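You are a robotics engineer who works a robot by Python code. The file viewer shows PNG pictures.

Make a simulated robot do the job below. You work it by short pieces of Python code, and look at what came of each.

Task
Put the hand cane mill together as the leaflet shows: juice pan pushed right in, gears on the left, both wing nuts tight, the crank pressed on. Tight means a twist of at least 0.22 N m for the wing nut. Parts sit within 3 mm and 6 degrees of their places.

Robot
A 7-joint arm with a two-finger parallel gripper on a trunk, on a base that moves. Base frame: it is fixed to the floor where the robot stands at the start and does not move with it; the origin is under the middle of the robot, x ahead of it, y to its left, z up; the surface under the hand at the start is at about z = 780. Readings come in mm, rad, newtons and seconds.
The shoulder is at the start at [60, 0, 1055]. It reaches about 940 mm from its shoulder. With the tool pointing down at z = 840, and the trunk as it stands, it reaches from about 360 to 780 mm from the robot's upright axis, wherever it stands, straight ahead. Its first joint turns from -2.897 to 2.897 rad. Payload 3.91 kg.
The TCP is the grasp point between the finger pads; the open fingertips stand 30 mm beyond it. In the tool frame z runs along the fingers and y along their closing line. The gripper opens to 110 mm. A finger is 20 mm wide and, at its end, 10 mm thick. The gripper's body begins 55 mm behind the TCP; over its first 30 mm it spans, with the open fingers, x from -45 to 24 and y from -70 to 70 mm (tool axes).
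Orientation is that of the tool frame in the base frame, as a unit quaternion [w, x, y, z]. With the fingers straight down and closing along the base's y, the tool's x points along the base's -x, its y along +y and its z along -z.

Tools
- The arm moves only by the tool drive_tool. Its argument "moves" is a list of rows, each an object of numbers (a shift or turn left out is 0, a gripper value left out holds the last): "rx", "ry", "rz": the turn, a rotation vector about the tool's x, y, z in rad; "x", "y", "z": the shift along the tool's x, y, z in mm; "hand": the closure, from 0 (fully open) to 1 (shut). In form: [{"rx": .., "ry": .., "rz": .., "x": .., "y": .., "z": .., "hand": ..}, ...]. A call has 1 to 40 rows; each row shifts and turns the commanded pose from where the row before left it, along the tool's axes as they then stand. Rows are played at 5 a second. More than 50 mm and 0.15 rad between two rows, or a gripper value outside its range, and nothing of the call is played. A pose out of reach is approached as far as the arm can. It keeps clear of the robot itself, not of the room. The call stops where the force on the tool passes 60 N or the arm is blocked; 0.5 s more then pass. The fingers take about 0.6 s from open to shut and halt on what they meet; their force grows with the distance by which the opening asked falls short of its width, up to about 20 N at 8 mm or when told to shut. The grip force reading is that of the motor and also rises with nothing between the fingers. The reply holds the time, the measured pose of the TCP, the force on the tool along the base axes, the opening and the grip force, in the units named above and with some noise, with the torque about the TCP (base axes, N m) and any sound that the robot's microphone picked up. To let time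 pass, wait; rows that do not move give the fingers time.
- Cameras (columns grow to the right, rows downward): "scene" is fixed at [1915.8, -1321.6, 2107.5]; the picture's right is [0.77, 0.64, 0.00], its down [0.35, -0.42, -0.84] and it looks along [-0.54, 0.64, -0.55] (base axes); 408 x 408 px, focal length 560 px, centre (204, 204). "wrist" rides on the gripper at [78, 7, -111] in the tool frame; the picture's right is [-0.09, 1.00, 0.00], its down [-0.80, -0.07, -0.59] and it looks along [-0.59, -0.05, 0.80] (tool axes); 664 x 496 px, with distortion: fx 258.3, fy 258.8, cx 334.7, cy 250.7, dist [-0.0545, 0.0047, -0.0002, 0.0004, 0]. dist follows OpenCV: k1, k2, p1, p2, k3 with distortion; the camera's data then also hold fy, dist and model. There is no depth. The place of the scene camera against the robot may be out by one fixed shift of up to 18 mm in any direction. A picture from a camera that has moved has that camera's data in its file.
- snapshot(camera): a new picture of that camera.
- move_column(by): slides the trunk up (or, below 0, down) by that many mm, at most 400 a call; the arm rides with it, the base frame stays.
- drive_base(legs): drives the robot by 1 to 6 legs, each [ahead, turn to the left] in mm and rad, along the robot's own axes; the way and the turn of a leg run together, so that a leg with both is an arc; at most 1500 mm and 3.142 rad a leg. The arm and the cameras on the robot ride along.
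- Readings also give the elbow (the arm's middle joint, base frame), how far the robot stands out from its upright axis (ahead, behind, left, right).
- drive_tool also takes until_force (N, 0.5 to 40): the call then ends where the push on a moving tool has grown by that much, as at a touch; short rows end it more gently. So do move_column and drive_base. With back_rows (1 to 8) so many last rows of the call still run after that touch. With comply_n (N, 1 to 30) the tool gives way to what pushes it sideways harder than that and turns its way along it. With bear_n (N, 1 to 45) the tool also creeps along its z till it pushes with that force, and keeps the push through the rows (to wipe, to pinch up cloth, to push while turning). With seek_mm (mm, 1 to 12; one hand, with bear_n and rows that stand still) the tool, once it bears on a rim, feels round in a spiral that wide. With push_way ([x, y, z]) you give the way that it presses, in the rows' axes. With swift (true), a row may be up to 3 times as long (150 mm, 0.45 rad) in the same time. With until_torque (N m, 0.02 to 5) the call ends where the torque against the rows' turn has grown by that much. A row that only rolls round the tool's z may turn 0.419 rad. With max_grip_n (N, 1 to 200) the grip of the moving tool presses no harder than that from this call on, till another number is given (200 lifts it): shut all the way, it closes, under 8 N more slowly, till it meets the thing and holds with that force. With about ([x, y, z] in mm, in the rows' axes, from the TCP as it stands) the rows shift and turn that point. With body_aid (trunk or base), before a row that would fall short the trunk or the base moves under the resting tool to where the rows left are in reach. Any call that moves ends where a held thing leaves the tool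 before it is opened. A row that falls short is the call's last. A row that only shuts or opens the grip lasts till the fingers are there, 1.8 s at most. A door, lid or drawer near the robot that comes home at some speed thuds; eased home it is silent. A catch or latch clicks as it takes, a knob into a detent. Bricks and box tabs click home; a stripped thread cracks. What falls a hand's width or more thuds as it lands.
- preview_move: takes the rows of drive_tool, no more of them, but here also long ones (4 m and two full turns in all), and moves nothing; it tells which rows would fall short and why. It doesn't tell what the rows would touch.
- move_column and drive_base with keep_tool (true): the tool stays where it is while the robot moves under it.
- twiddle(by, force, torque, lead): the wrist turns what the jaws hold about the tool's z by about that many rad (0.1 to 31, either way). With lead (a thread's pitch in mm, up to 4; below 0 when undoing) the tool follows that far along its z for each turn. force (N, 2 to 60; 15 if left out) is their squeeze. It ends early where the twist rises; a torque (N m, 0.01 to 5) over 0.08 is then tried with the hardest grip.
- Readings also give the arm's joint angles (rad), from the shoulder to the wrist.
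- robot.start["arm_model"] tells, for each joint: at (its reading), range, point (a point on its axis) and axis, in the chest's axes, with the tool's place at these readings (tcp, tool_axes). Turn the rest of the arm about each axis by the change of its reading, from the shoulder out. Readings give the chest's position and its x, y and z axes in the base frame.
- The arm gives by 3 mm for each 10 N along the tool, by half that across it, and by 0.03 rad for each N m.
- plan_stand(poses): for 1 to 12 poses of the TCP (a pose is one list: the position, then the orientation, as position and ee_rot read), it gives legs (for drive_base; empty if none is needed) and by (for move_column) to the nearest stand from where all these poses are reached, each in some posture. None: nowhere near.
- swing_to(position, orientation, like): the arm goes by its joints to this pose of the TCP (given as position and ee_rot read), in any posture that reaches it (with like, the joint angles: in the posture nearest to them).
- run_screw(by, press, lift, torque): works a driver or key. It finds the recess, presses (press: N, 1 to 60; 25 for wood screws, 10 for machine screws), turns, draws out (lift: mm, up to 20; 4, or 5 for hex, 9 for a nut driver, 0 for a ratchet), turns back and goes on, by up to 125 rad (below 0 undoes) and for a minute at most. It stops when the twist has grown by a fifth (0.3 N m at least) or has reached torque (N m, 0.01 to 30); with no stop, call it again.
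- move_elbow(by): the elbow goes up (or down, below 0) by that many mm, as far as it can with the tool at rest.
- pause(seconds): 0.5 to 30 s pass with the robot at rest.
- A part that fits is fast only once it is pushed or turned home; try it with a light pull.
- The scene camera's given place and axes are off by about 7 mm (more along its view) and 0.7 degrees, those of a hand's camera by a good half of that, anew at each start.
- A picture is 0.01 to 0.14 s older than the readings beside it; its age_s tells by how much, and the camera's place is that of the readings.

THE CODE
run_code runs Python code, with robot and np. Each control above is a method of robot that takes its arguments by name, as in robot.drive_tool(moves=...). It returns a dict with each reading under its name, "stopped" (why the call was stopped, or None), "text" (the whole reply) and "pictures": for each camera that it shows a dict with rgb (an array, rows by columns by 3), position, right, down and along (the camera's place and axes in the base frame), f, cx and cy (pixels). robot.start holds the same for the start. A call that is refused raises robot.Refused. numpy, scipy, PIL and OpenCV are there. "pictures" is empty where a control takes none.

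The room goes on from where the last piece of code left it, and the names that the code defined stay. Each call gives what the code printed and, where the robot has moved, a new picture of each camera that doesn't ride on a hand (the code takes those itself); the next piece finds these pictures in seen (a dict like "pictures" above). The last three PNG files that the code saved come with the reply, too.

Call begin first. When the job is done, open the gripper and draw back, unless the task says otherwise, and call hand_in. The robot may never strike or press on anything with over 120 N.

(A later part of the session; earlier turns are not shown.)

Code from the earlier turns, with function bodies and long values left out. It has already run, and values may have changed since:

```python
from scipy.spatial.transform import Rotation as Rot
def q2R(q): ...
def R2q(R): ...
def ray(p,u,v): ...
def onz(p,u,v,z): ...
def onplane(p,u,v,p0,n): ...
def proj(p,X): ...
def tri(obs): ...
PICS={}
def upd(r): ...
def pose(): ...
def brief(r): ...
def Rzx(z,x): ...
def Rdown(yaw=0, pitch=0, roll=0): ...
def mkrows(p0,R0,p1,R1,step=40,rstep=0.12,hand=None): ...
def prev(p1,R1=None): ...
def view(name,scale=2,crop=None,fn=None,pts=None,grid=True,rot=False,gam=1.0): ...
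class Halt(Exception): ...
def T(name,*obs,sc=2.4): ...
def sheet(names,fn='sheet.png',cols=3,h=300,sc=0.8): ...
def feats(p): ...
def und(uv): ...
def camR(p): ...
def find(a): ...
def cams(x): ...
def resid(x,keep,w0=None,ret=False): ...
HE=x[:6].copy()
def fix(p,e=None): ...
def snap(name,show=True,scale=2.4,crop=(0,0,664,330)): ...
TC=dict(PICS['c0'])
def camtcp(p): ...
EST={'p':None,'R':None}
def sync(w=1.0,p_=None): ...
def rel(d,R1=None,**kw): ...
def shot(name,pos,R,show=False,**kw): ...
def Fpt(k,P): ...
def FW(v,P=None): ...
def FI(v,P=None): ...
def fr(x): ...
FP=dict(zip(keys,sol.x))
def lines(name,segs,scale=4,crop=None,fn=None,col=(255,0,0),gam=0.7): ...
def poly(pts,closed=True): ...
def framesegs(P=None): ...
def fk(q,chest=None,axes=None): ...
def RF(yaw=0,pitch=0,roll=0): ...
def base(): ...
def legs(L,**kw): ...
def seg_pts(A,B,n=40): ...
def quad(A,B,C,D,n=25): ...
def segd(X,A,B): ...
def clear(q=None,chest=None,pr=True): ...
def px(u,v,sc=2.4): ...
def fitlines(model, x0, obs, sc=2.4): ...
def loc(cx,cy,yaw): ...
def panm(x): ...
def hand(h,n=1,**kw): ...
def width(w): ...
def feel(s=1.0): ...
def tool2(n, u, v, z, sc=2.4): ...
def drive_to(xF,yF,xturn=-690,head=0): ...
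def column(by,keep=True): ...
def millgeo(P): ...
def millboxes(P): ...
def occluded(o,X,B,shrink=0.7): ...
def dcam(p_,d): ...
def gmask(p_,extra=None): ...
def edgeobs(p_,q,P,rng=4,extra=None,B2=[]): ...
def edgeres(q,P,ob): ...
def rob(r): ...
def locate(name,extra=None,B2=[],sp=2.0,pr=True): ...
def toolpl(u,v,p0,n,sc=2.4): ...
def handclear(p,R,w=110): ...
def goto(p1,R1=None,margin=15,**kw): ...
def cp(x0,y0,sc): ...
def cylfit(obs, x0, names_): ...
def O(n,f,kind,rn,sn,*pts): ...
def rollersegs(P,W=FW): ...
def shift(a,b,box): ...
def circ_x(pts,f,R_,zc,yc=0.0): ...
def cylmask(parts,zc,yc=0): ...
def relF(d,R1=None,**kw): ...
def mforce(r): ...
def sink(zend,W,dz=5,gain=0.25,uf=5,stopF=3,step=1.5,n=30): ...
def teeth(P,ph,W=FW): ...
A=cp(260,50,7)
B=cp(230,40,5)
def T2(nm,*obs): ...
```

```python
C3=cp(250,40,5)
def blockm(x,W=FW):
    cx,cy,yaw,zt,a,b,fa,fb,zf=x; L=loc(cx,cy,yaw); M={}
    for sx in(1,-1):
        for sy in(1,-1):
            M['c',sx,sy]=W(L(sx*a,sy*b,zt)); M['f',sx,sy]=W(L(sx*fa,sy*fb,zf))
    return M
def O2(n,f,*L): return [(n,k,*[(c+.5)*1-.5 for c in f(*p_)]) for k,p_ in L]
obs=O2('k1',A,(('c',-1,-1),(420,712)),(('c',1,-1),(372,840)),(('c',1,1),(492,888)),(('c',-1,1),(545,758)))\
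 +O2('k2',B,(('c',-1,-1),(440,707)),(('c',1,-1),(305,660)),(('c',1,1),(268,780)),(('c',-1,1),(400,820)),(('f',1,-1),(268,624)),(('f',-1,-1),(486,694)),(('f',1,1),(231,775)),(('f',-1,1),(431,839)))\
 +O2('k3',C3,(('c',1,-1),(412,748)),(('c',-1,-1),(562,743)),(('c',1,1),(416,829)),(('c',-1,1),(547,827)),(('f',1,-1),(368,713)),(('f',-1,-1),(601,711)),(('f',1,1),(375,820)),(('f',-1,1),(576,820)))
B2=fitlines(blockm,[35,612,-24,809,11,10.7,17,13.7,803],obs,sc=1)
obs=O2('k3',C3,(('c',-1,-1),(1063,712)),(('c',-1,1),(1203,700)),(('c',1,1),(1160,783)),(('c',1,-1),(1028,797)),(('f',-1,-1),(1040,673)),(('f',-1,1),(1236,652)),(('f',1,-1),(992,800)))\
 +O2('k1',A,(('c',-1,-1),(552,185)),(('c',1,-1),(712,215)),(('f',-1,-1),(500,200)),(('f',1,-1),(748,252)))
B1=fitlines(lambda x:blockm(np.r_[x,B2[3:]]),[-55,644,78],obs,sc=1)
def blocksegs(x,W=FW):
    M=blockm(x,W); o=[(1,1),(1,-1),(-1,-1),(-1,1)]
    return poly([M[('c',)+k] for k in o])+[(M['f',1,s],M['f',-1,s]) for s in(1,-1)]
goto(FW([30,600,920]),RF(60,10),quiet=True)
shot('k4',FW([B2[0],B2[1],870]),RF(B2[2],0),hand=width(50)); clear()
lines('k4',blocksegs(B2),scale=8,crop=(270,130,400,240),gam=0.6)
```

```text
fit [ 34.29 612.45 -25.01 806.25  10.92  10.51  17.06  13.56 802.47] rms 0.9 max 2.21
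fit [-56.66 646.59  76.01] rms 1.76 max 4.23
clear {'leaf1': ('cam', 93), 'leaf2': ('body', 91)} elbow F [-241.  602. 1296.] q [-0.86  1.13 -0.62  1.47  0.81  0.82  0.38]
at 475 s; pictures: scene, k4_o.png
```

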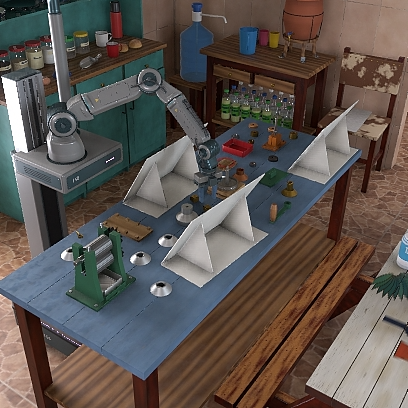

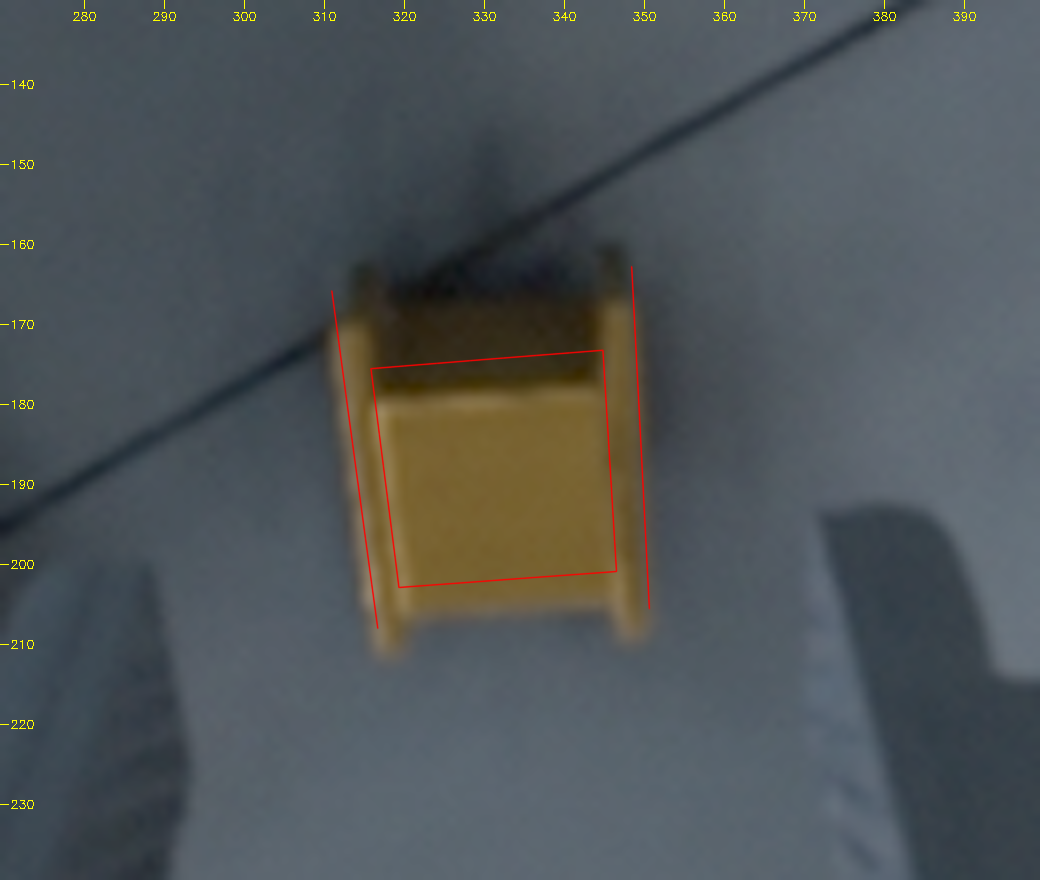

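```python
HE[3]-=0.5; fix(TC)
for n in ['k1','k2','k3','k4']: fix(PICS[n])
D=cp(270,130,8)
obs=O2('k1',A,(('c',-1,-1),(420,712)),(('c',1,-1),(372,840)),(('c',1,1),(492,888)),(('c',-1,1),(545,758)))\
 +O2('k2',B,(('c',-1,-1),(440,707)),(('c',1,-1),(305,660)),(('c',1,1),(268,780)),(('c',-1,1),(400,820)),(('f',1,-1),(268,624)),(('f',-1,-1),(486,694)),(('f',1,1),(231,775)),(('f',-1,1),(431,839)))\
 +O2('k3',C3,(('c',1,-1),(412,748)),(('c',-1,-1),(562,743)),(('c',1,1),(416,829)),(('c',-1,1),(547,827)),(('f',1,-1),(368,713)),(('f',-1,-1),(601,711)),(('f',1,1),(375,820)),(('f',-1,1),(576,820)))\
 +O2('k4',D,(('c',-1,-1),(373,398)),(('c',-1,1),(603,385)),(('c',1,-1),(400,620)),(('c',1,1),(615,607)),(('f',-1,-1),(330,325)),(('f',-1,1),(635,300)),(('f',1,-1),(372,660)),(('f',1,1),(653,640)))
B2=fitlines(blockm,B2,obs,sc=1)
print(FI(onz(PICS['k4'],*D(490,300),781.5)),FI(onz(PICS['k4'],*D(490,391),809)),FI(onz(PICS['k4'],*D(508,613),809)))
c=(FI(onz(PICS['k4'],*D(488,391),809))+FI(onz(PICS['k4'],*D(508,613),809)))/2; print(c)
c=(c[:2]+B2[:2])/2
goto(FW([c[0],c[1],825]),RF(B2[2],0),step=8,until_force=4,still=2)
snap('k5',show=False); view('k5',scale=8,crop=(270,165,400,280),gam=0.6)
```

```text
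fit [ 34.98 611.46 -25.08 807.48  10.84  10.39  17.01  13.7  803.76] rms 1.2 max 2.55
[ 26.724 615.045 781.5  ] [ 26.016 615.996 809.   ] [ 45.931 606.394 809.   ]
[ 35.929 611.117 809.   ]
t 477.6 pos [703.4, 230.2, 825.9] q [0.001, 0.173, 0.985, 0.0] F [0.6, -0.2, -0.1] T [0.01, -0.02, 0.03] w 49.8 gf 0.0 stop None
   > mean force: [0.05, -0.04, -0.44]
   > joints allow a turn about the tool's z of: [2.793, -4.538]
at 478 s; pictures: scene, k5.png
```

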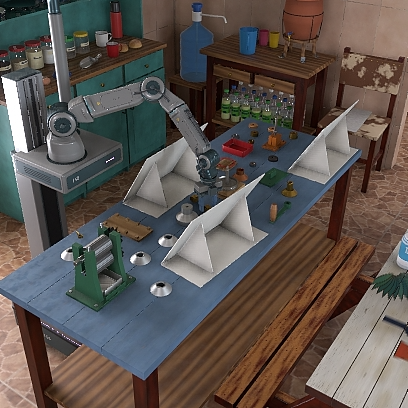

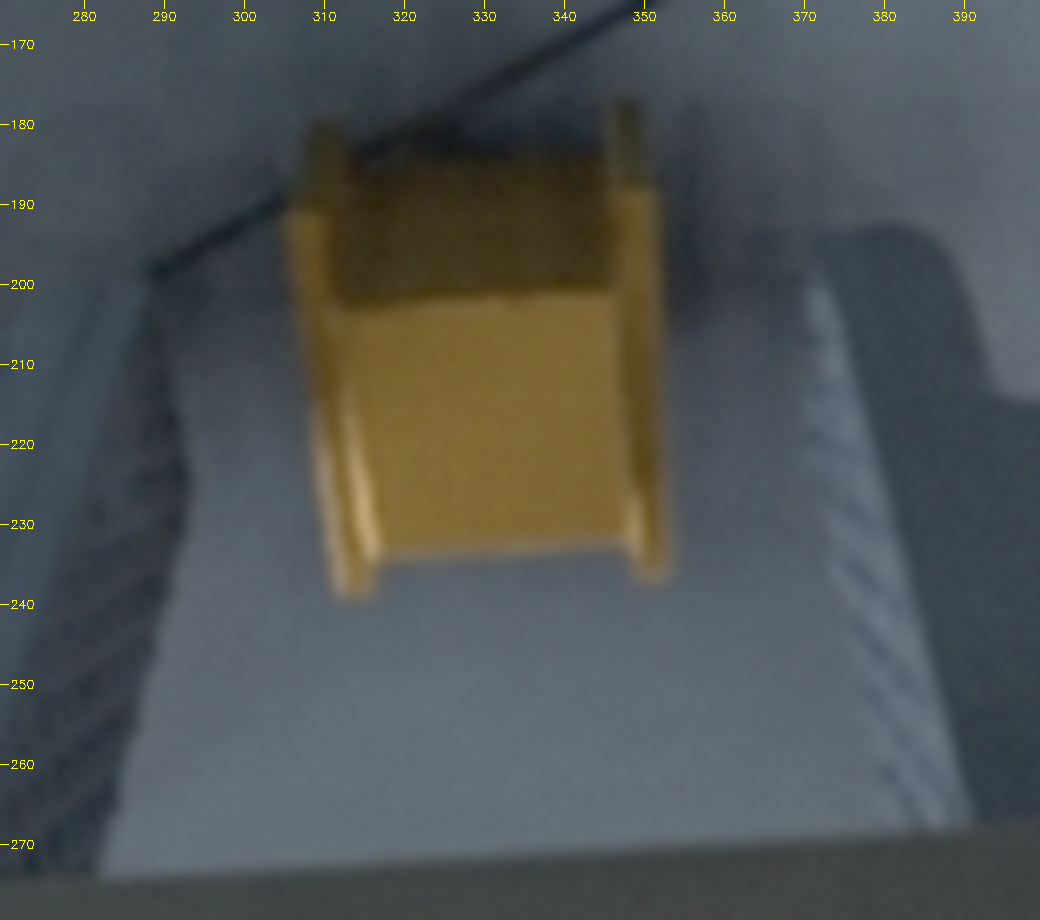

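```python
hand(1,3)
rel([0,0,30],step=6,quiet=True); feel(1); snap('k6',show=False); view('k6',scale=10,crop=(285,165,385,255),gam=0.55)
```

```text
t 478.8 pos [702.5, 230.2, 825.5] q [0.001, 0.173, 0.985, -0.001] F [1.1, -0.8, 0.0] T [0.0, -0.03, 0.01] w 26.8 gf 20.0 stop None
   > mean force: [0.2, -0.2, 0.28]
   > joints allow a turn about the tool's z of: [2.793, -4.538]
pos [702.2, 230.4, 855.7] F(mill) [ 34.4 611.1 855.7] ['mean force: [-0.26, 0.21, -1.44]'] T [0.0, 0.02, 0.03] w 26.8 gf 19.6
at 481 s; pictures: scene, k6.png
```

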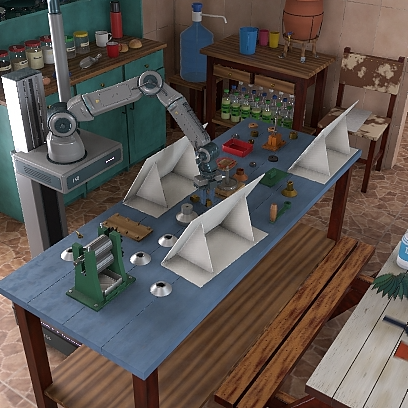

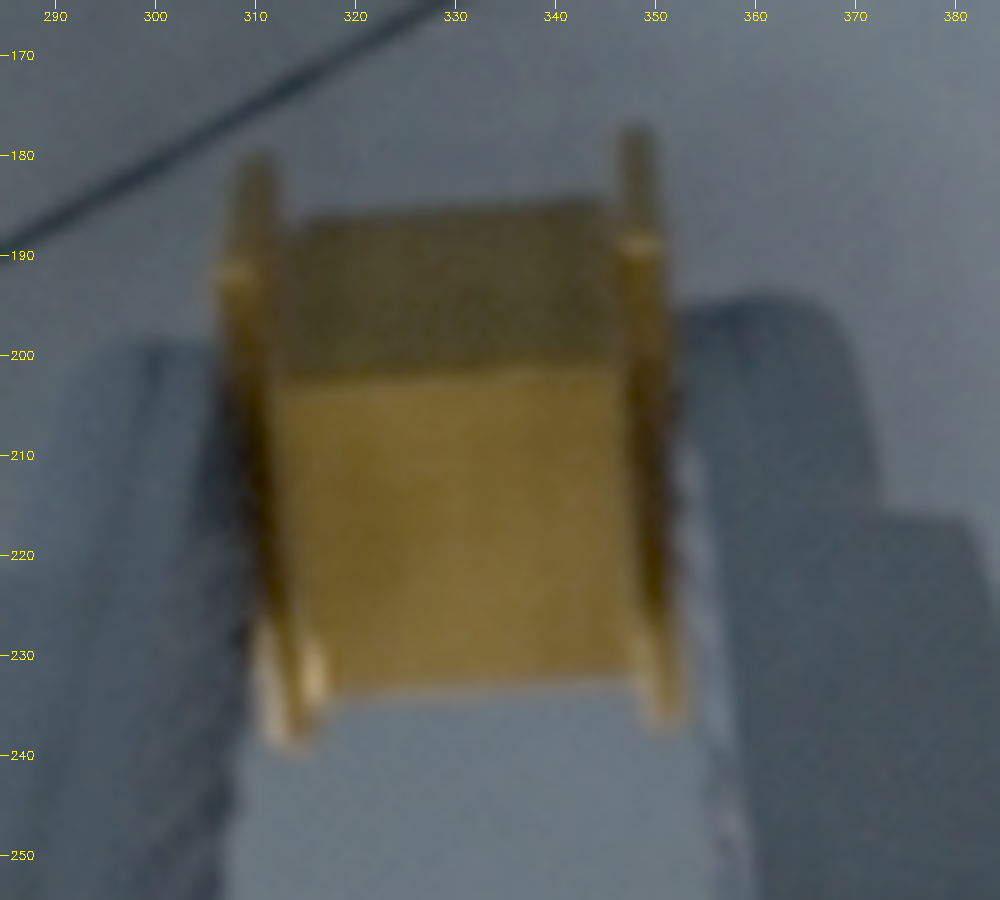

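```python
D=cp(285,165,10)
for z in (15,16,17,18): print(z,onz(TC,*D(450,375),z),onz(TC,*D(480,693),z))
print('bottom',onz(TC,*D(450,207),44),'flange bot',onz(TC,*D(255,150),44),onz(TC,*D(637,122),44))
for z in (21,22): print('flange top',onz(TC,*D(235,268),z),onz(TC,*D(640,240),z),onz(TC,*D(295,755),z),onz(TC,*D(668,728),z))
goto(FW([30,600,1000]),step=12,quiet=True); clear()
goto(FW([20,520,1080]),RF(-15,0),step=15,quiet=True); clear()
goto(FW([0,200,1080]),RF(0,0),step=20,quiet=True); clear()
goto(FW([0,-59.8,1065]),RF(0,0),step=20,quiet=True,still=2); clear()
def boxmask(lo,hi): return [proj(TC,np.array([[x,y,z] for x in(lo[0],hi[0]) for y in(lo[1],hi[1]) for z in(lo[2],hi[2])]))]
EXB=boxmask([-19,-14,15],[19,14,45])
def rollerboxes():
    B=[]
    for cz in (891.8,952.5):
        for y0,y1,r_ in[(-45.5,45,29.5),(77,92,35),(-103,78,11)]:
            H=[(np.array([np.cos(t),0,np.sin(t)]),r_+0.7+cz*np.sin(t)) for t in np.linspace(0,2*np.pi,12,endpoint=False)]+[(np.array([0,1.,0]),y1+.7),(np.array([0,-1.,0]),-y0+.7)]; B.append(H)
    B.append([(np.eye(3)[i],v) for i,v in enumerate([61,49,827])]+[(-np.eye(3)[i],-v) for i,v in enumerate([-76,-49,790])])
    return B
RB=rollerboxes()
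snap('k7',show=False); locate('k7',EXB,RB)
lines('k7L',[FW(e) for e in millgeo(FP) if e[0][2]>900],scale=4,crop=(240,60,540,270),gam=0.6)
```

```text
15 [12.948  0.708 15.   ] [-8.325  0.551 15.   ]
16 [12.466  0.643 16.   ] [-8.968  0.485 16.   ]
17 [11.984  0.579 17.   ] [-9.61   0.419 17.   ]
18 [11.502  0.514 18.   ] [-10.253   0.353  18.   ]
bottom [11.026 -0.035 44.   ] flange bot [ 15.959 -12.308  44.   ] [15.81  12.534 44.   ]
flange top [ 17.754 -11.34   21.   ] [17.562 11.88  21.   ] [-15.97  -12.232  21.   ] [-15.81   11.993  21.   ]
flange top [ 17.327 -11.488  22.   ] [17.134 11.899 22.   ] [-16.64  -12.387  22.   ] [-16.478  12.012  22.   ]
clear {'leaf1': ('cam', 87), 'leaf2': ('body', 149)} elbow F [-279.  580. 1376.] q [-0.92  0.9  -0.72  1.53  0.67  0.98  0.43]
clear {'leaf1': ('cam', 136), 'leaf2': ('body', 193)} elbow F [-298.  528. 1436.] q [-0.86  0.7  -0.77  1.64  0.55  1.03  0.17]
clear {'leaf2': ('body', 190), 'mill': ('body', 145)} elbow F [-247.  380. 1454.] q [-0.25  0.62 -0.74  1.75  0.5   0.97 -0.69]
clear {'mill': ('body', 118)} elbow F [-195.  216. 1368.] q [ 0.34  0.92 -0.68  1.21  0.57  1.2  -1.02]
k7 n 182 med|r| 0.17 d [0.4  0.68 1.03] [ 0.03 -0.05  0.  ] sd [0.4  0.39 0.4 ] TCP(mill) [  -1.55  -58.8  1064.07] read [  -1.48  -60.29 1063.4 ]
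at 493 s; pictures: scene, k7L_o.png
```

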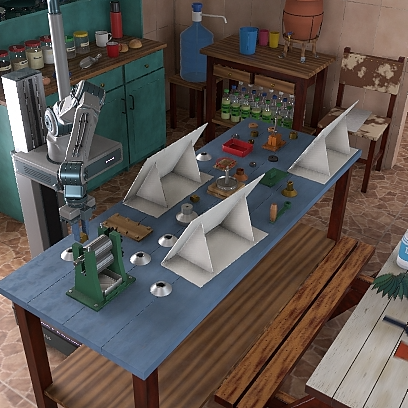

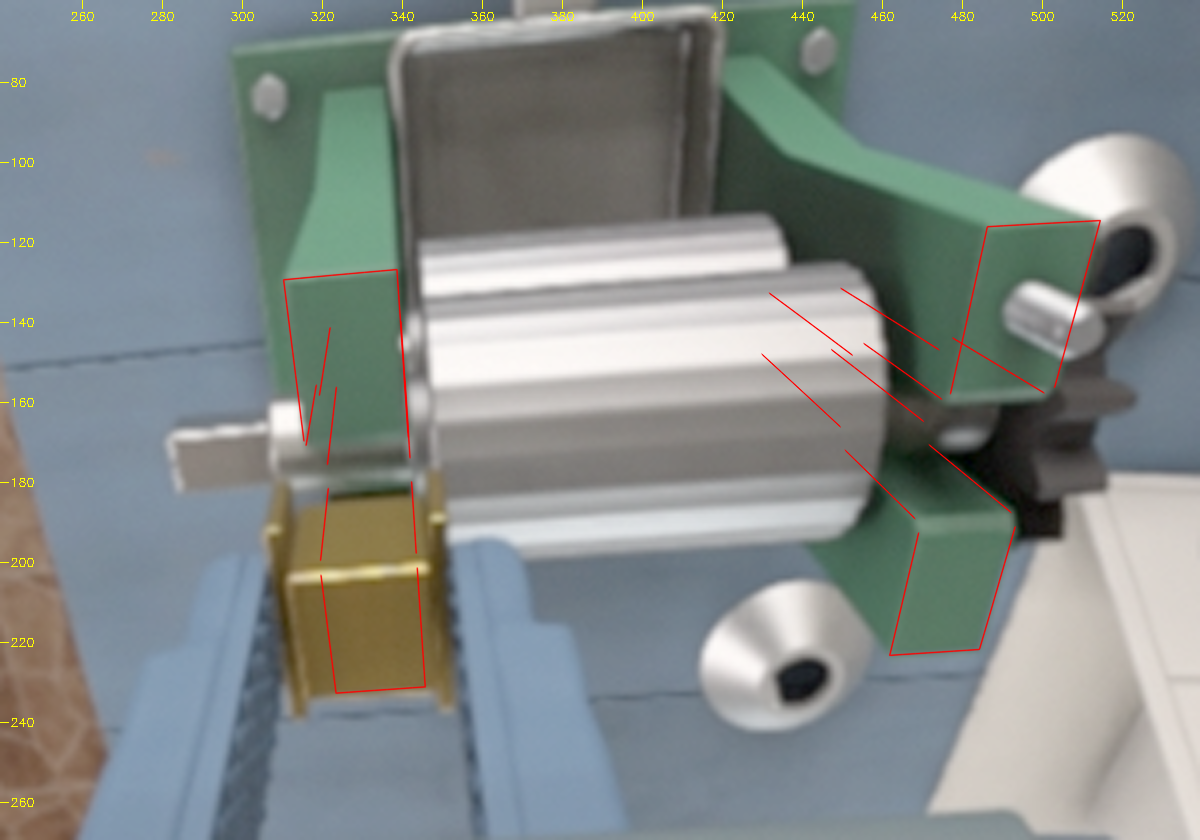

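```python
def servo(target,name,EX,B2=None,tol=0.45,n=5,R=None,dz=True):
    target=np.array(target,float)
    for k in range(n):
        snap(name,show=False); t,R_=locate(name,EX,RB if B2 is None else B2,pr=False); e=target-FI(t)
        dR=Rot.from_matrix((R if R is not None else EST['R'])@R_.T).as_rotvec()
        print('servo err',e.round(2),'rot',np.degrees(dR).round(2))
        if np.abs(e[:2]).max()<tol: return e
        if not dz or abs(e[2])<1.5: e[2]=0
        relF(e*0.85,quiet=True,blend=0,margin=None,still=2,step=4,until_force=4 if np.linalg.norm(e)>4 else None) if np.linalg.norm(e)>4 else relF(e*0.85,quiet=True,blend=0,margin=None,still=2)
    return e
relF([1.5,-0.8,-24],step=6,quiet=True,blend=0,margin=None,still=2,until_force=4)
servo([0.6,-59.85,1039],'k8',EXB)
view('k8',scale=8,crop=(275,130,395,255),gam=0.6)
r=relF([0,0,-10],step=1,blend=0,until_force=2.5,margin=None,ok=True); feel(0.5)
snap('k9',show=False); locate('k9',EXB,RB); view('k9',scale=8,crop=(275,130,395,255),gam=0.6)
```

```text
servo err [-0.13 -0.33 -1.26] rot [-0.21  0.15  0.  ]
t 496.6 pos [728.1, -442.9, 1034.6] q [0.0, -0.044, 0.999, 0.0] F [0.3, 0.8, -1.0] T [0.0, 0.02, 0.02] w 26.8 gf 20.0 stop stopped in row 6: the force on the tool changed by as much as was asked; the commanded pose now lies on the row's line, as far along as the tool got
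   > joints allow a turn about the tool's z of: [4.189, -2.793]
   > stopped in row 6: the force on the tool changed by as much as was asked; the commanded pose now lies on the row's line, as far along as the tool got
pos [728.1, -442.9, 1034.7] F(mill) [   1.   -61.9 1034.7] ['mean force: [0.21, 0.11, -1.4]'] T [-0.01, 0.01, 0.01] w 26.8 gf 19.8
k9 n 182 med|r| 0.18 d [-1.03  0.95  0.06] [-0.06 -0.18  0.02] sd [0.35 0.33 0.31] TCP(mill) [   1.23  -60.1  1036.03] read [   0.99  -61.91 1034.7 ]
at 497 s; pictures: scene, k8.png, k9.png
```

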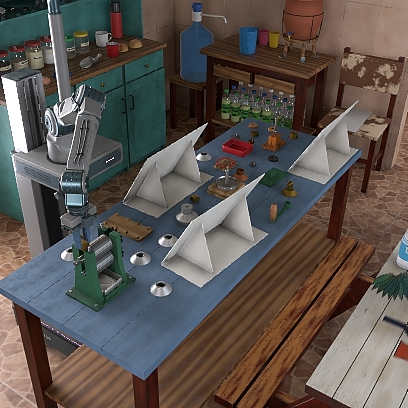

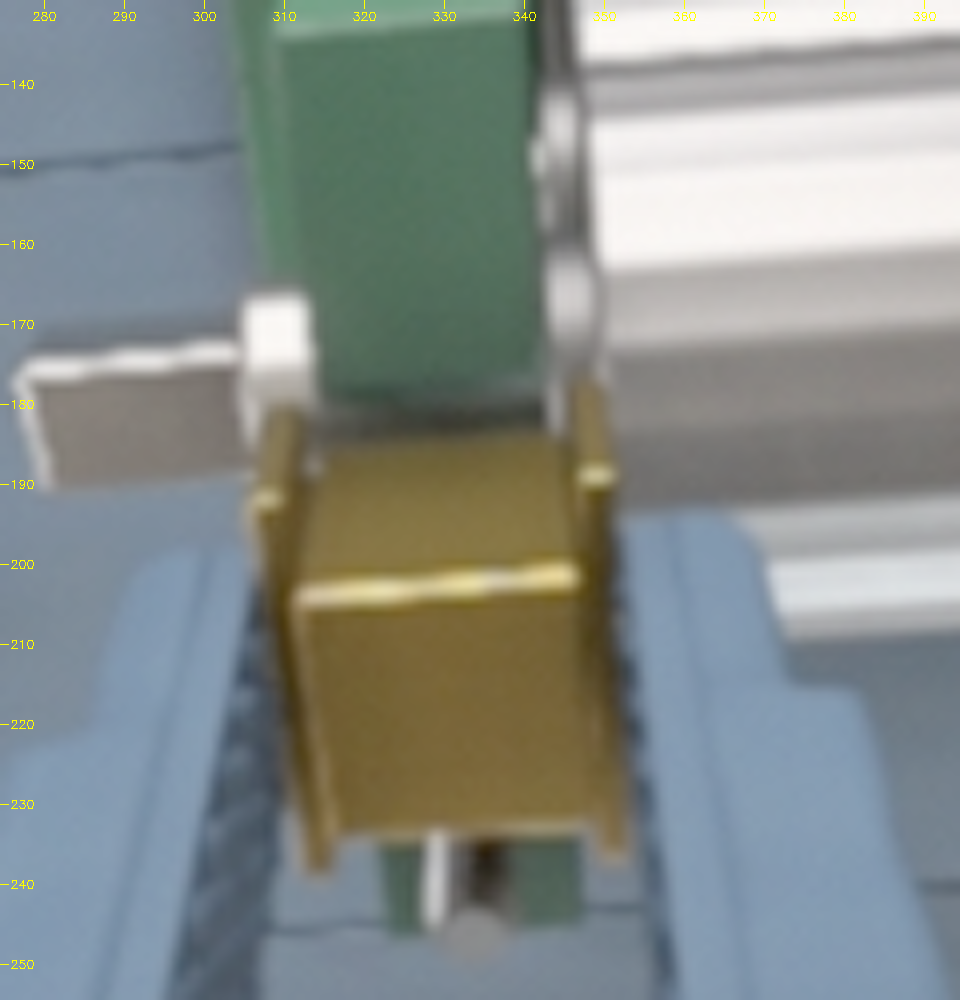

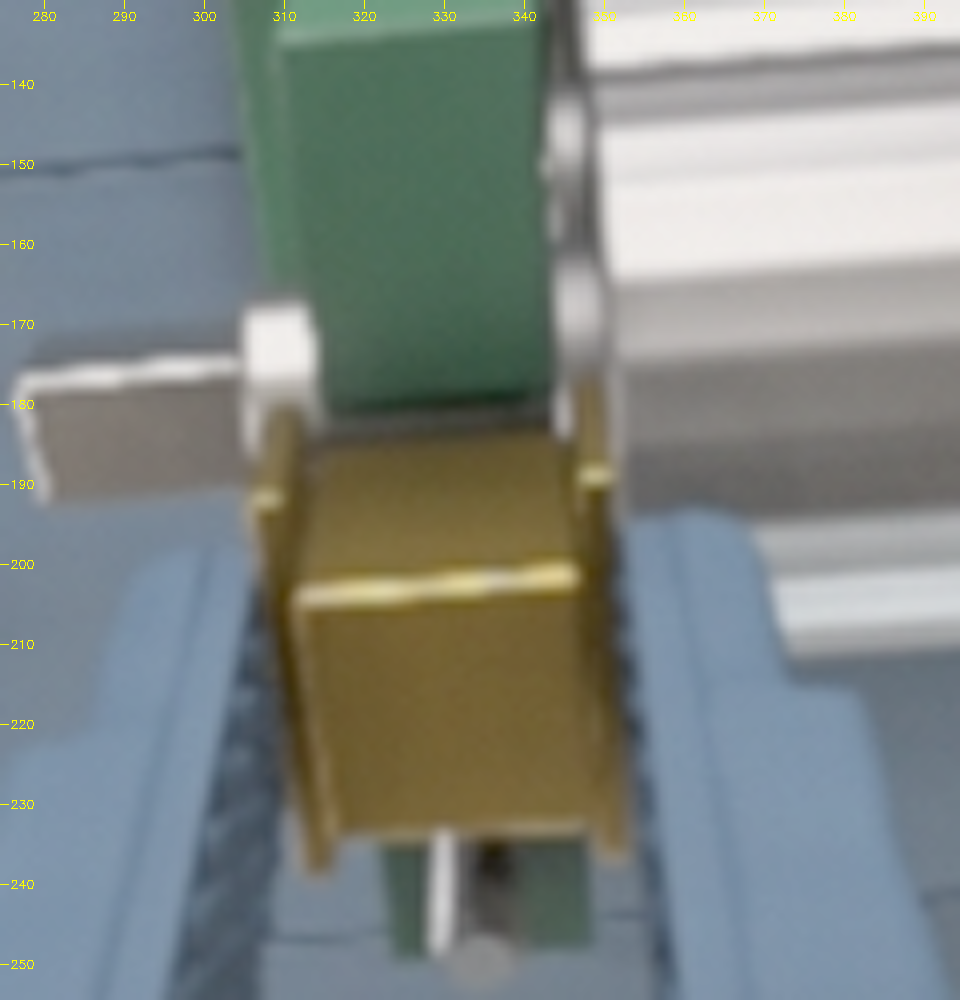

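```python
relF([-0.3,-0.4,0.5],blend=0,margin=None,quiet=True,still=1)
def creep(zend,W,dz=1.0,lim=3,n=40,gain=0.15,pic=None):
    corr=np.zeros(2)
    for k in range(n):
        d=min(dz,EST['p'][2]-zend)
        if d<0.2: return True
        r=relF([corr[0],corr[1],-d],blend=0,margin=None,quiet=True,still=3); F=mforce(r)
        print(FI(r['position']).round(1),F.round(1),r['wrist_torque'],r['grip_width'])
        corr=np.clip(gain*F[:2]*(np.abs(F[:2])>0.8),-0.6,0.6)
        if F[2]>-W+lim: return False
creep(1029,1.4)
snap('k10',show=False); locate('k10',EXB,RB); view('k10',scale=8,crop=(275,130,395,255),gam=0.6)
```

```text
[  -0.7  -62.  1034.4] [ 0.3 -0.1 -1.3] [0.0, 0.0, 0.01] 26.8
[   0.9  -62.4 1033.7] [-0.2  0.2 -1. ] [-0.01, -0.01, -0.01] 26.8
[   1.   -62.2 1033.6] [ 0.2  0.1 -1.6] [-0.02, 0.01, -0.03] 26.8
[   1.4  -62.2 1031.2] [ 0.1 -0.2 -1.4] [0.0, -0.04, -0.01] 26.8
[   0.6  -60.6 1031. ] [-0.2 -0.1 -1.6] [0.0, -0.01, 0.01] 26.8
[   0.7  -62.2 1028.8] [-0.2  0.1 -1.1] [-0.01, 0.02, 0.0] 26.8
k10 n 182 med|r| 0.18 d [-1.33  1.43  0.41] [-0.   -0.07 -0.08] sd [0.33 0.32 0.27] TCP(mill) [   0.5   -60.48 1030.19] read [   0.66  -62.18 1028.8 ]
at 503 s; pictures: scene, k10.png
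```

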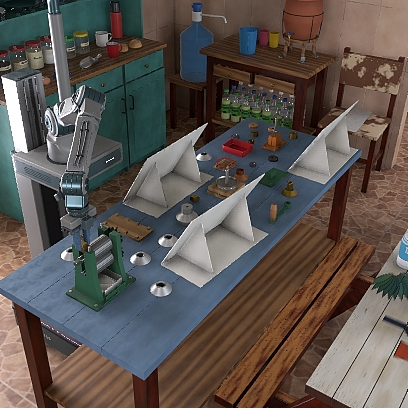

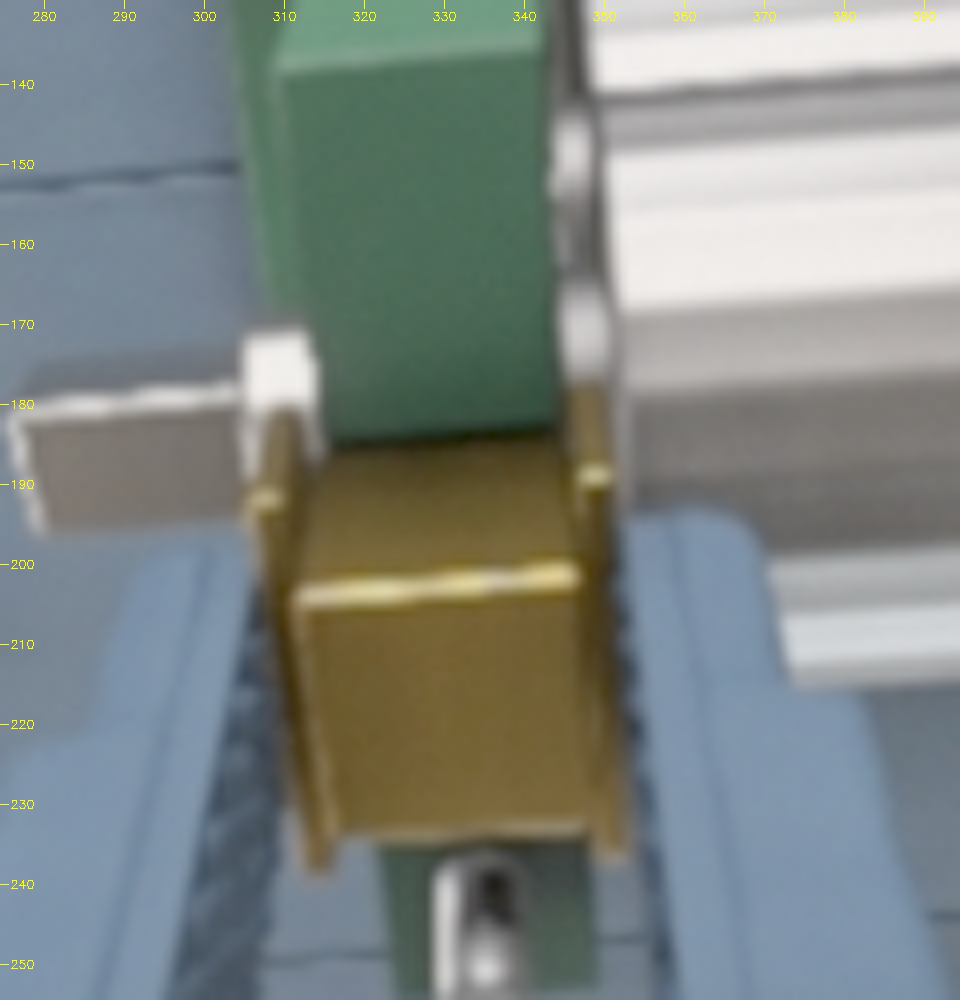

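```python
ok=creep(1013.5,1.4,dz=2)
snap('k11',show=False); locate('k11',EXB,RB)
if ok:
    hand(width(36),3)
    snap('k12',show=False)
    relF([0,0,25],step=8,quiet=True,margin=None,still=2)
    snap('k13',show=False); locate('k13',None,RB)
    view('k12',scale=8,crop=(275,130,395,255),gam=0.6); view('k13',scale=8,crop=(275,110,395,235),gam=0.6)
```

```text
[   1.3  -61.8 1027.6] [-0.4  0.5 -0.7] [0.04, 0.01, 0.03] 26.8
[   0.6  -61.6 1024.3] [-0.6  0.5 -1.3] [0.0, 0.02, 0.05] 26.8
[   1.6  -61.9 1023.9] [-0.5  0.7 -1. ] [0.0, 0.01, 0.0] 26.8
[  -0.5  -61.2 1021.6] [-0.4  0.3 -1.3] [0.03, 0.05, 0.01] 26.8
[   0.4  -62.2 1018.7] [-0.2  0.6 -0.9] [0.01, 0.01, 0.02] 26.8
[   0.6  -62.7 1017.2] [-0.4  0.2 -1.2] [-0.01, 0.02, 0.02] 26.8
[   1.5  -61.9 1015.5] [-0.9  0.2 -0.8] [-0.01, -0.02, 0.0] 26.8
[   0.6  -61.5 1013.6] [ 0.5  1.2 -1.1] [0.02, 0.02, 0.04] 26.8
k11 n 180 med|r| 0.19 d [-0.85  1.05  0.39] [-0.06 -0.1  -0.05] sd [0.29 0.31 0.25] TCP(mill) [   0.01  -60.49 1014.41] read [   0.62  -61.48 1013.6 ]
t 511.3 pos [727.6, -442.9, 1013.5] q [0.001, -0.044, 0.999, 0.001] F [-0.1, -0.3, 0.1] T [-0.01, 0.0, 0.02] w 35.8 gf 0.1 stop None
   > mean force: [-0.01, 0.41, -0.11]
   > joints allow a turn about the tool's z of: [4.189, -2.793]
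k13 n 191 med|r| 0.16 d [0.02 0.13 0.52] [-0.01 -0.16 -0.06] sd [0.34 0.34 0.32] TCP(mill) [  -0.74  -60.12 1039.28] read [  -0.66  -61.26 1038.1 ]
at 513 s; pictures: scene, k12.png, k13.png
```

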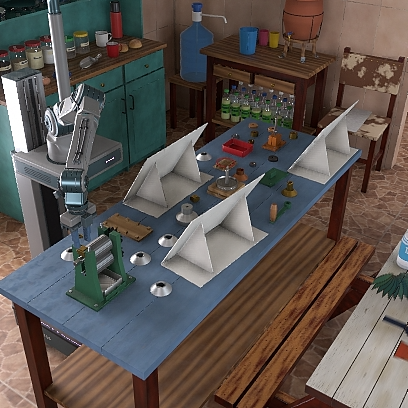

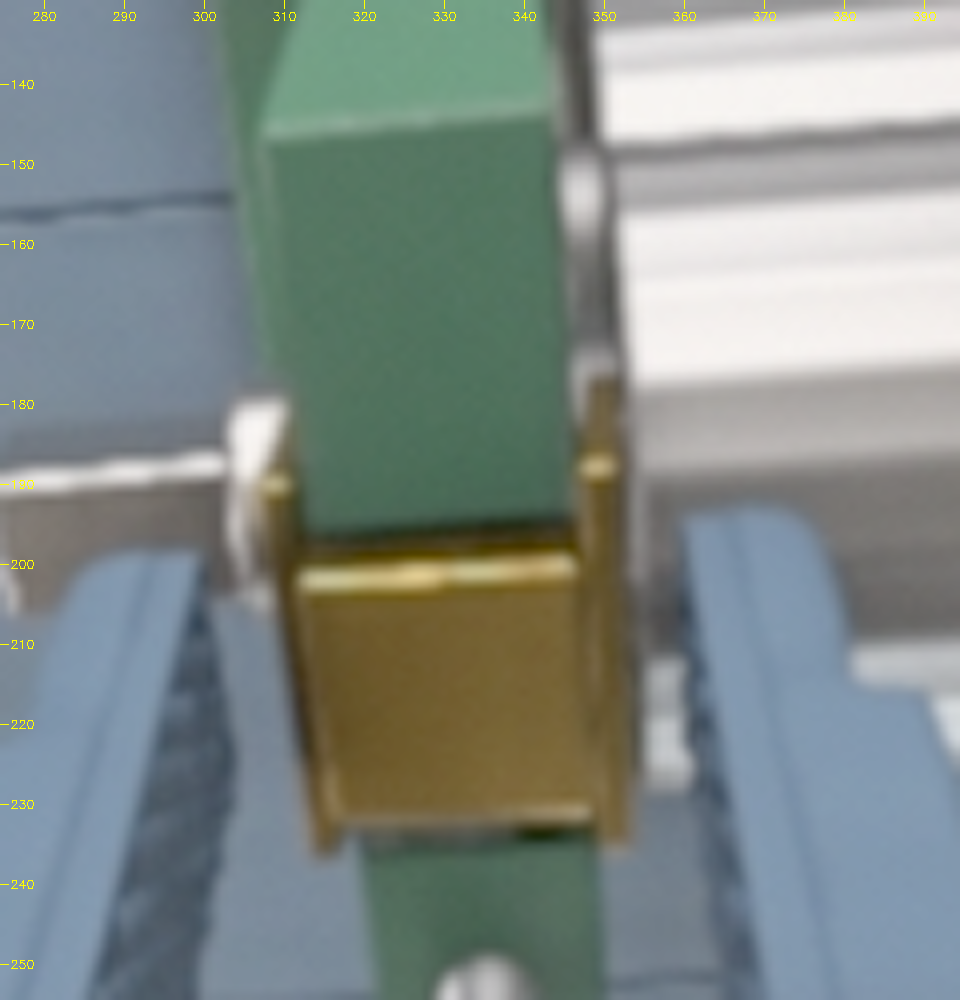

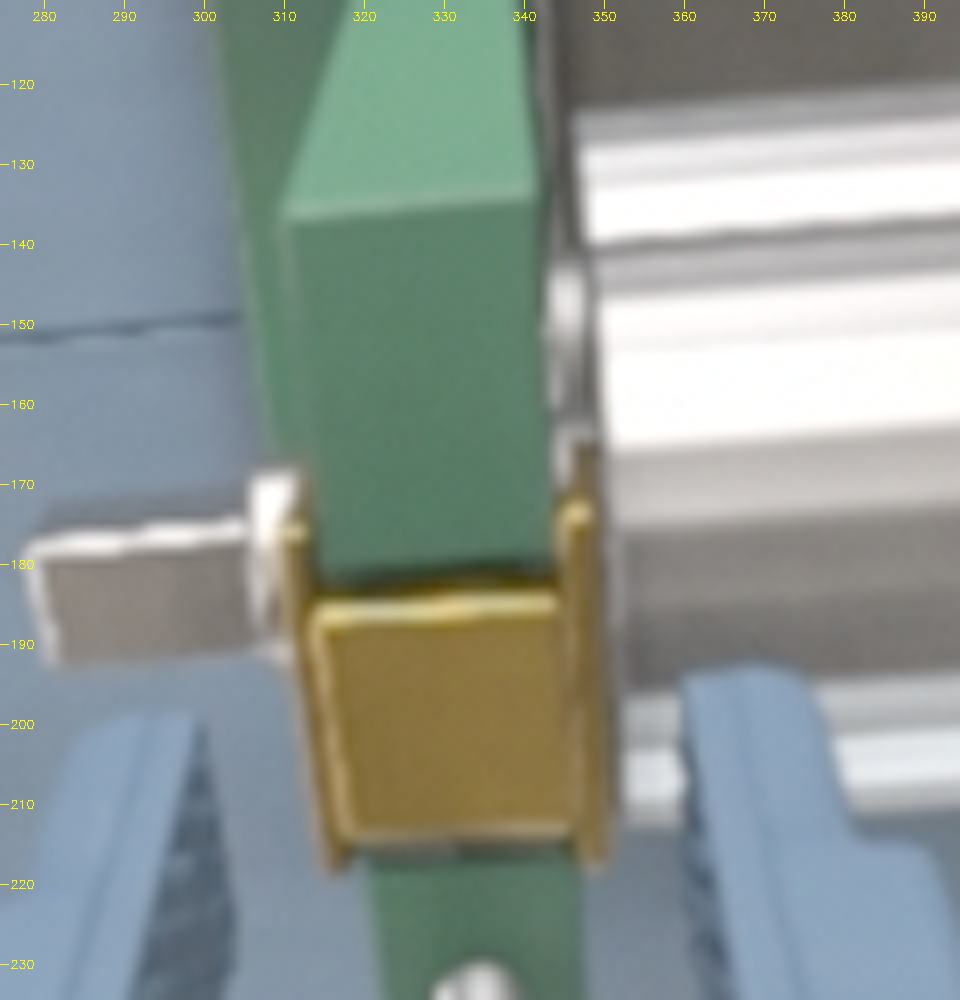

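```python
locate('k12',None,RB)
D=cp(275,130,8);D2=cp(275,110,8)
for nm,a_,b_ in [('front',(437,572),(437,607)),('back',(462,826),(455,840))]:
    print(nm,FI(tri([(PICS['k12L'],*D(*a_)),(PICS['k13L'],*D2(*b_))])[0]))
for z in (990,992,994): print(z,FI(onz(PICS['k13L'],*D2(437,607),z)),FI(onz(PICS['k13L'],*D2(455,840),z)))
hand(1,2)
def touch(z0,zmin,uf=5):
    goto(FW(np.r_[FI(EST['p'])[:2],z0]),margin=None,quiet=True,step=5,blend=0)
    r=goto(FW(np.r_[FI(EST['p'])[:2],zmin]),margin=None,quiet=True,step=1,until_force=uf,ok=True,blend=0)
    return r
r=touch(1029,1015,6); feel(0.5); snap('k14',show=False); locate('k14',None,RB)
r=relF([0,0,-2],blend=0,margin=None,quiet=True,still=3); print(mforce(r)); snap('k14',show=False); locate('k14',None,RB)
relF([0,0,20],step=8,margin=None,quiet=True); hand(width(40),2)
snap('k15',show=False); locate('k15',None,RB); view('k15',scale=8,crop=(275,110,395,235),gam=0.6)
```

```text
k12 n 187 med|r| 0.19 d [-0.76  1.06  0.31] [-0.06 -0.1  -0.05] sd [0.29 0.31 0.25] TCP(mill) [  -0.15  -60.82 1014.22] read [   0.49  -61.87 1013.5 ]
front [-10.24  -60.54  992.071]
back [ 11.102 -60.752 993.574]
990 [ -9.382 -60.572 990.   ] [ 13.05  -61.051 990.   ]
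992 [-10.204 -60.459 992.   ] [ 11.958 -60.932 992.   ]
994 [-11.026 -60.346 994.   ] [ 10.867 -60.813 994.   ]
t 513.6 pos [726.7, -442.5, 1038.0] q [0.0, -0.044, 0.999, 0.001] F [-0.1, 0.4, 0.2] T [0.03, -0.02, 0.03] w 0.1 gf 15.3 stop None
   > mean force: [-0.16, 0.12, -0.15]
   > joints allow a turn about the tool's z of: [4.189, -2.793]
t 516.9 pos [726.9, -442.0, 1023.4] q [0.0, -0.044, 0.999, 0.001] F [0.1, -0.1, 0.5] T [0.03, 0.03, 0.02] w 0.1 gf 15.7 stop stopped in row 10: the force on the tool changed by as much as was asked; the commanded pose now lies on the row's line, as far along as the tool got
   > joints allow a turn about the tool's z of: [4.189, -2.793]
   > stopped in row 10: the force on the tool changed by as much as was asked; the commanded pose now lies on the row's line, as far along as the tool got
pos [726.9, -442.0, 1023.4] F(mill) [  -0.1  -60.9 1023.4] ['mean force: [0.16, -0.31, 0.75]'] T [-0.02, 0.02, 0.01] w 0.1 gf 15.4
k14 n 185 med|r| 0.19 d [-1.04  1.58  0.86] [-0.03 -0.1  -0.07] sd [0.31 0.3  0.27] TCP(mill) [   0.71  -60.54 1024.58] read [  -0.13  -60.91 1023.4 ]
[ 0.296 -0.056  4.64 ]
k14 n 184 med|r| 0.17 d [-1.02  1.61  0.88] [-0.02 -0.1  -0.06] sd [0.31 0.3  0.28] TCP(mill) [   0.71  -60.56 1024.55] read [  -0.13  -60.91 1023.4 ]
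t 520.3 pos [728.3, -441.1, 1042.1] q [0.0, -0.044, 0.999, 0.001] F [-0.7, -0.2, 0.1] T [-0.01, 0.05, -0.01] w 40.1 gf 0.0 stop None
   > mean force: [-0.11, 0.04, -0.06]
   > joints allow a turn about the tool's z of: [4.189, -2.793]
k15 n 193 med|r| 0.18 d [-0.94  0.12 -0.59] [-0.01 -0.14  0.  ] sd [0.35 0.34 0.33] TCP(mill) [   0.68  -60.09 1042.95] read [   1.34  -60.13 1042.1 ]
at 520 s; pictures: scene, k15.png
```

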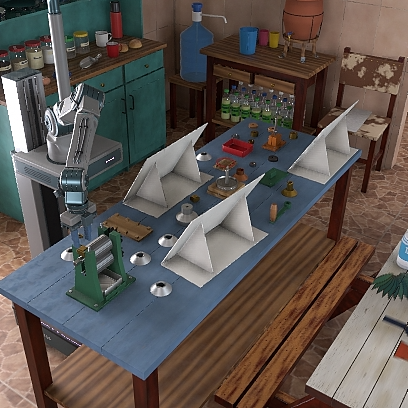

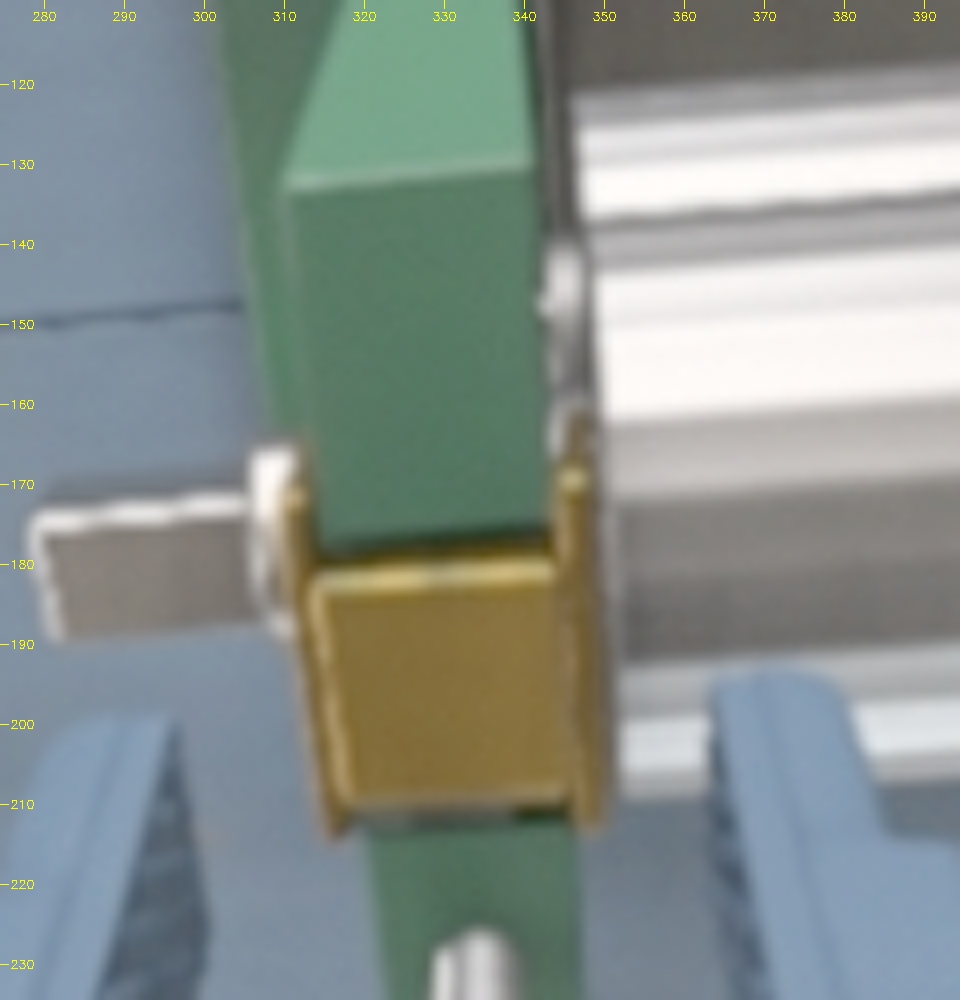

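```python
hand(1,1)
relF([-29,0,0],margin=None,quiet=True)
r=touch(1029,1015,6); r=relF([0,0,-2],blend=0,margin=None,quiet=True,still=3); print(mforce(r)); snap('k16',show=False); locate('k16',None,RB)
relF([0,0,40],step=8,margin=None,quiet=True); hand(width(50),1)
goto(FW([-110,-40,1075]),RF(0,15),quiet=True); clear()
shot('k17',FW([-70,-55,1020]),RF(0,60),margin=10); clear(); locate('k17',None,RB)
view('k17',scale=6,crop=(260,130,480,270),gam=0.6)
```

```text
t 521.3 pos [728.4, -441.1, 1042.0] q [0.0, -0.044, 0.999, 0.001] F [0.0, -0.4, -0.1] T [0.02, -0.01, 0.0] w 0.0 gf 16.1 stop None
   > mean force: [0.18, -0.19, -0.03]
   > joints allow a turn about the tool's z of: [4.189, -2.793]
t 525.8 pos [698.0, -445.4, 1021.6] q [0.0, -0.044, 0.999, 0.001] F [0.1, 0.5, 0.7] T [-0.03, -0.01, -0.01] w 0.0 gf 15.6 stop stopped in row 12: the force on the tool changed by as much as was asked; the commanded pose now lies on the row's line, as far along as the tool got
   > joints allow a turn about the tool's z of: [4.363, -2.793]
   > stopped in row 12: the force on the tool changed by as much as was asked; the commanded pose now lies on the row's line, as far along as the tool got
[-1.882 -0.055  4.13 ]
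k16 n 159 med|r| 0.14 d [0.93 1.21 1.03] [-0.   -0.11 -0.04] sd [0.38 0.37 0.36] TCP(mill) [ -28.7   -61.08 1022.85] read [ -29.11  -61.66 1021.6 ]
t 528.8 pos [698.2, -444.6, 1059.9] q [0.0, -0.044, 0.999, 0.001] F [-0.1, -0.4, -0.4] T [-0.05, -0.01, -0.01] w 49.6 gf 0.0 stop None
   > mean force: [0.03, -0.24, 0.04]
   > joints allow a turn about the tool's z of: [4.363, -2.793]
clear {'mill': ('body', 144)} elbow F [-291.  223. 1464.] q [ 0.47  0.56 -0.53  1.78  0.69  0.82 -1.38]
Traceback (most recent call last):
  File "code80", line 7, in <module>
    shot('k17',FW([-70,-55,1020]),RF(0,60),margin=10); clear(); locate('k17',None,RB)
    ~~~~^^^^^^^^^^^^^^^^^^^^^^^^^^^^^^^^^^^^^^^^^^^^^
  File "code18", line 28, in shot
    goto(pos,R,quiet=True,still=2,**kw)
    ~~~~^^^^^^^^^^^^^^^^^^^^^^^^^^^^^^^
  File "code51", line 16, in goto
    if m[0]<margin and m[0]<c[0][0]-1: raise Halt('path too close: %s'%(m,))
                                       ^^^^^^^^^^^^^^^^^^^^^^^^^^^^^^^^^^^^^
Halt: path too close: (np.float64(4.040654632777013), 'mill', 'fing')
at 530 s; pictures: scene
```

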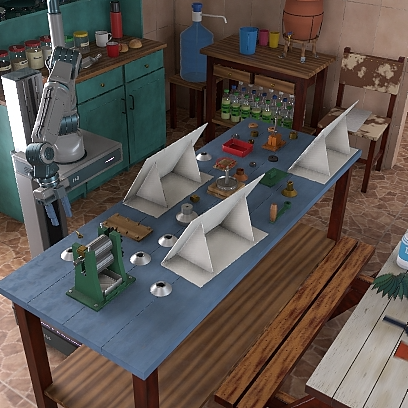

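```python
Lb=loc(*B1[:3])
for nm,p_,u in [('flangeL bot',(1022,575),-17),('flangeL top',(1048,672),-17),('core bot',(1100,570),-11),('core top',(1130,706),-11),('flangeR bot',(1190,553),-17),('flangeR top',(1226,652),-17)]:
    X=onplane(PICS['k3'],*C3(*p_),FW(Lb(u,0,0)),FW(Lb(1,0,0))-FW(Lb(0,0,0))); print(nm,FI(X).round(1))
hand(0,1)
prev(FW([-60,-130,1050]),RF(55,40))
goto(FW([-70,-120,1060]),RF(55,40),quiet=True); clear()
shot('k17',FW([-50,-135,990]),RF(58,48)); clear(); locate('k17',None,RB)
view('k17',scale=9,crop=(270,140,420,250),gam=0.6)
```

```text
flangeL bot [-48.8 627.1 784.5]
flangeL top [-48.4 627.  802.7]
core bot [-61.  636.3 780.3]
core top [-58.9 635.8 806.1]
flangeR bot [-72.5 633.  784.5]
flangeR top [-72.3 633.  803.2]
t 530.8 pos [616.8, -431.7, 1076.6] q [0.13, -0.043, 0.991, 0.005] F [1.0, 0.5, -0.3] T [-0.02, -0.03, 0.0] w 109.9 gf 0.0 stop None
   > mean force: [0.16, 0.31, 0.08]
   > joints allow a turn about the tool's z of: [4.712, -2.967]
every row is in reach
clear {'mill': ('body', 140)} elbow F [-299.   66. 1339.] q [ 0.95  0.99 -0.17  1.04  0.76  1.52 -2.23]
clear {'mill': ('body', 93)} elbow F [-293.   27. 1240.] q [ 1.    1.26 -0.09  0.75  0.8   1.62 -2.23]
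k17 n 181 med|r| 0.25 d [-0.29  1.02 -0.2 ] [-0.05 -0.01  0.03] sd [0.41 0.44 0.65] TCP(mill) [ -51.52 -135.29  987.45] read [ -52.78 -135.37  986.8 ]
at 534 s; pictures: scene, k17.png
```

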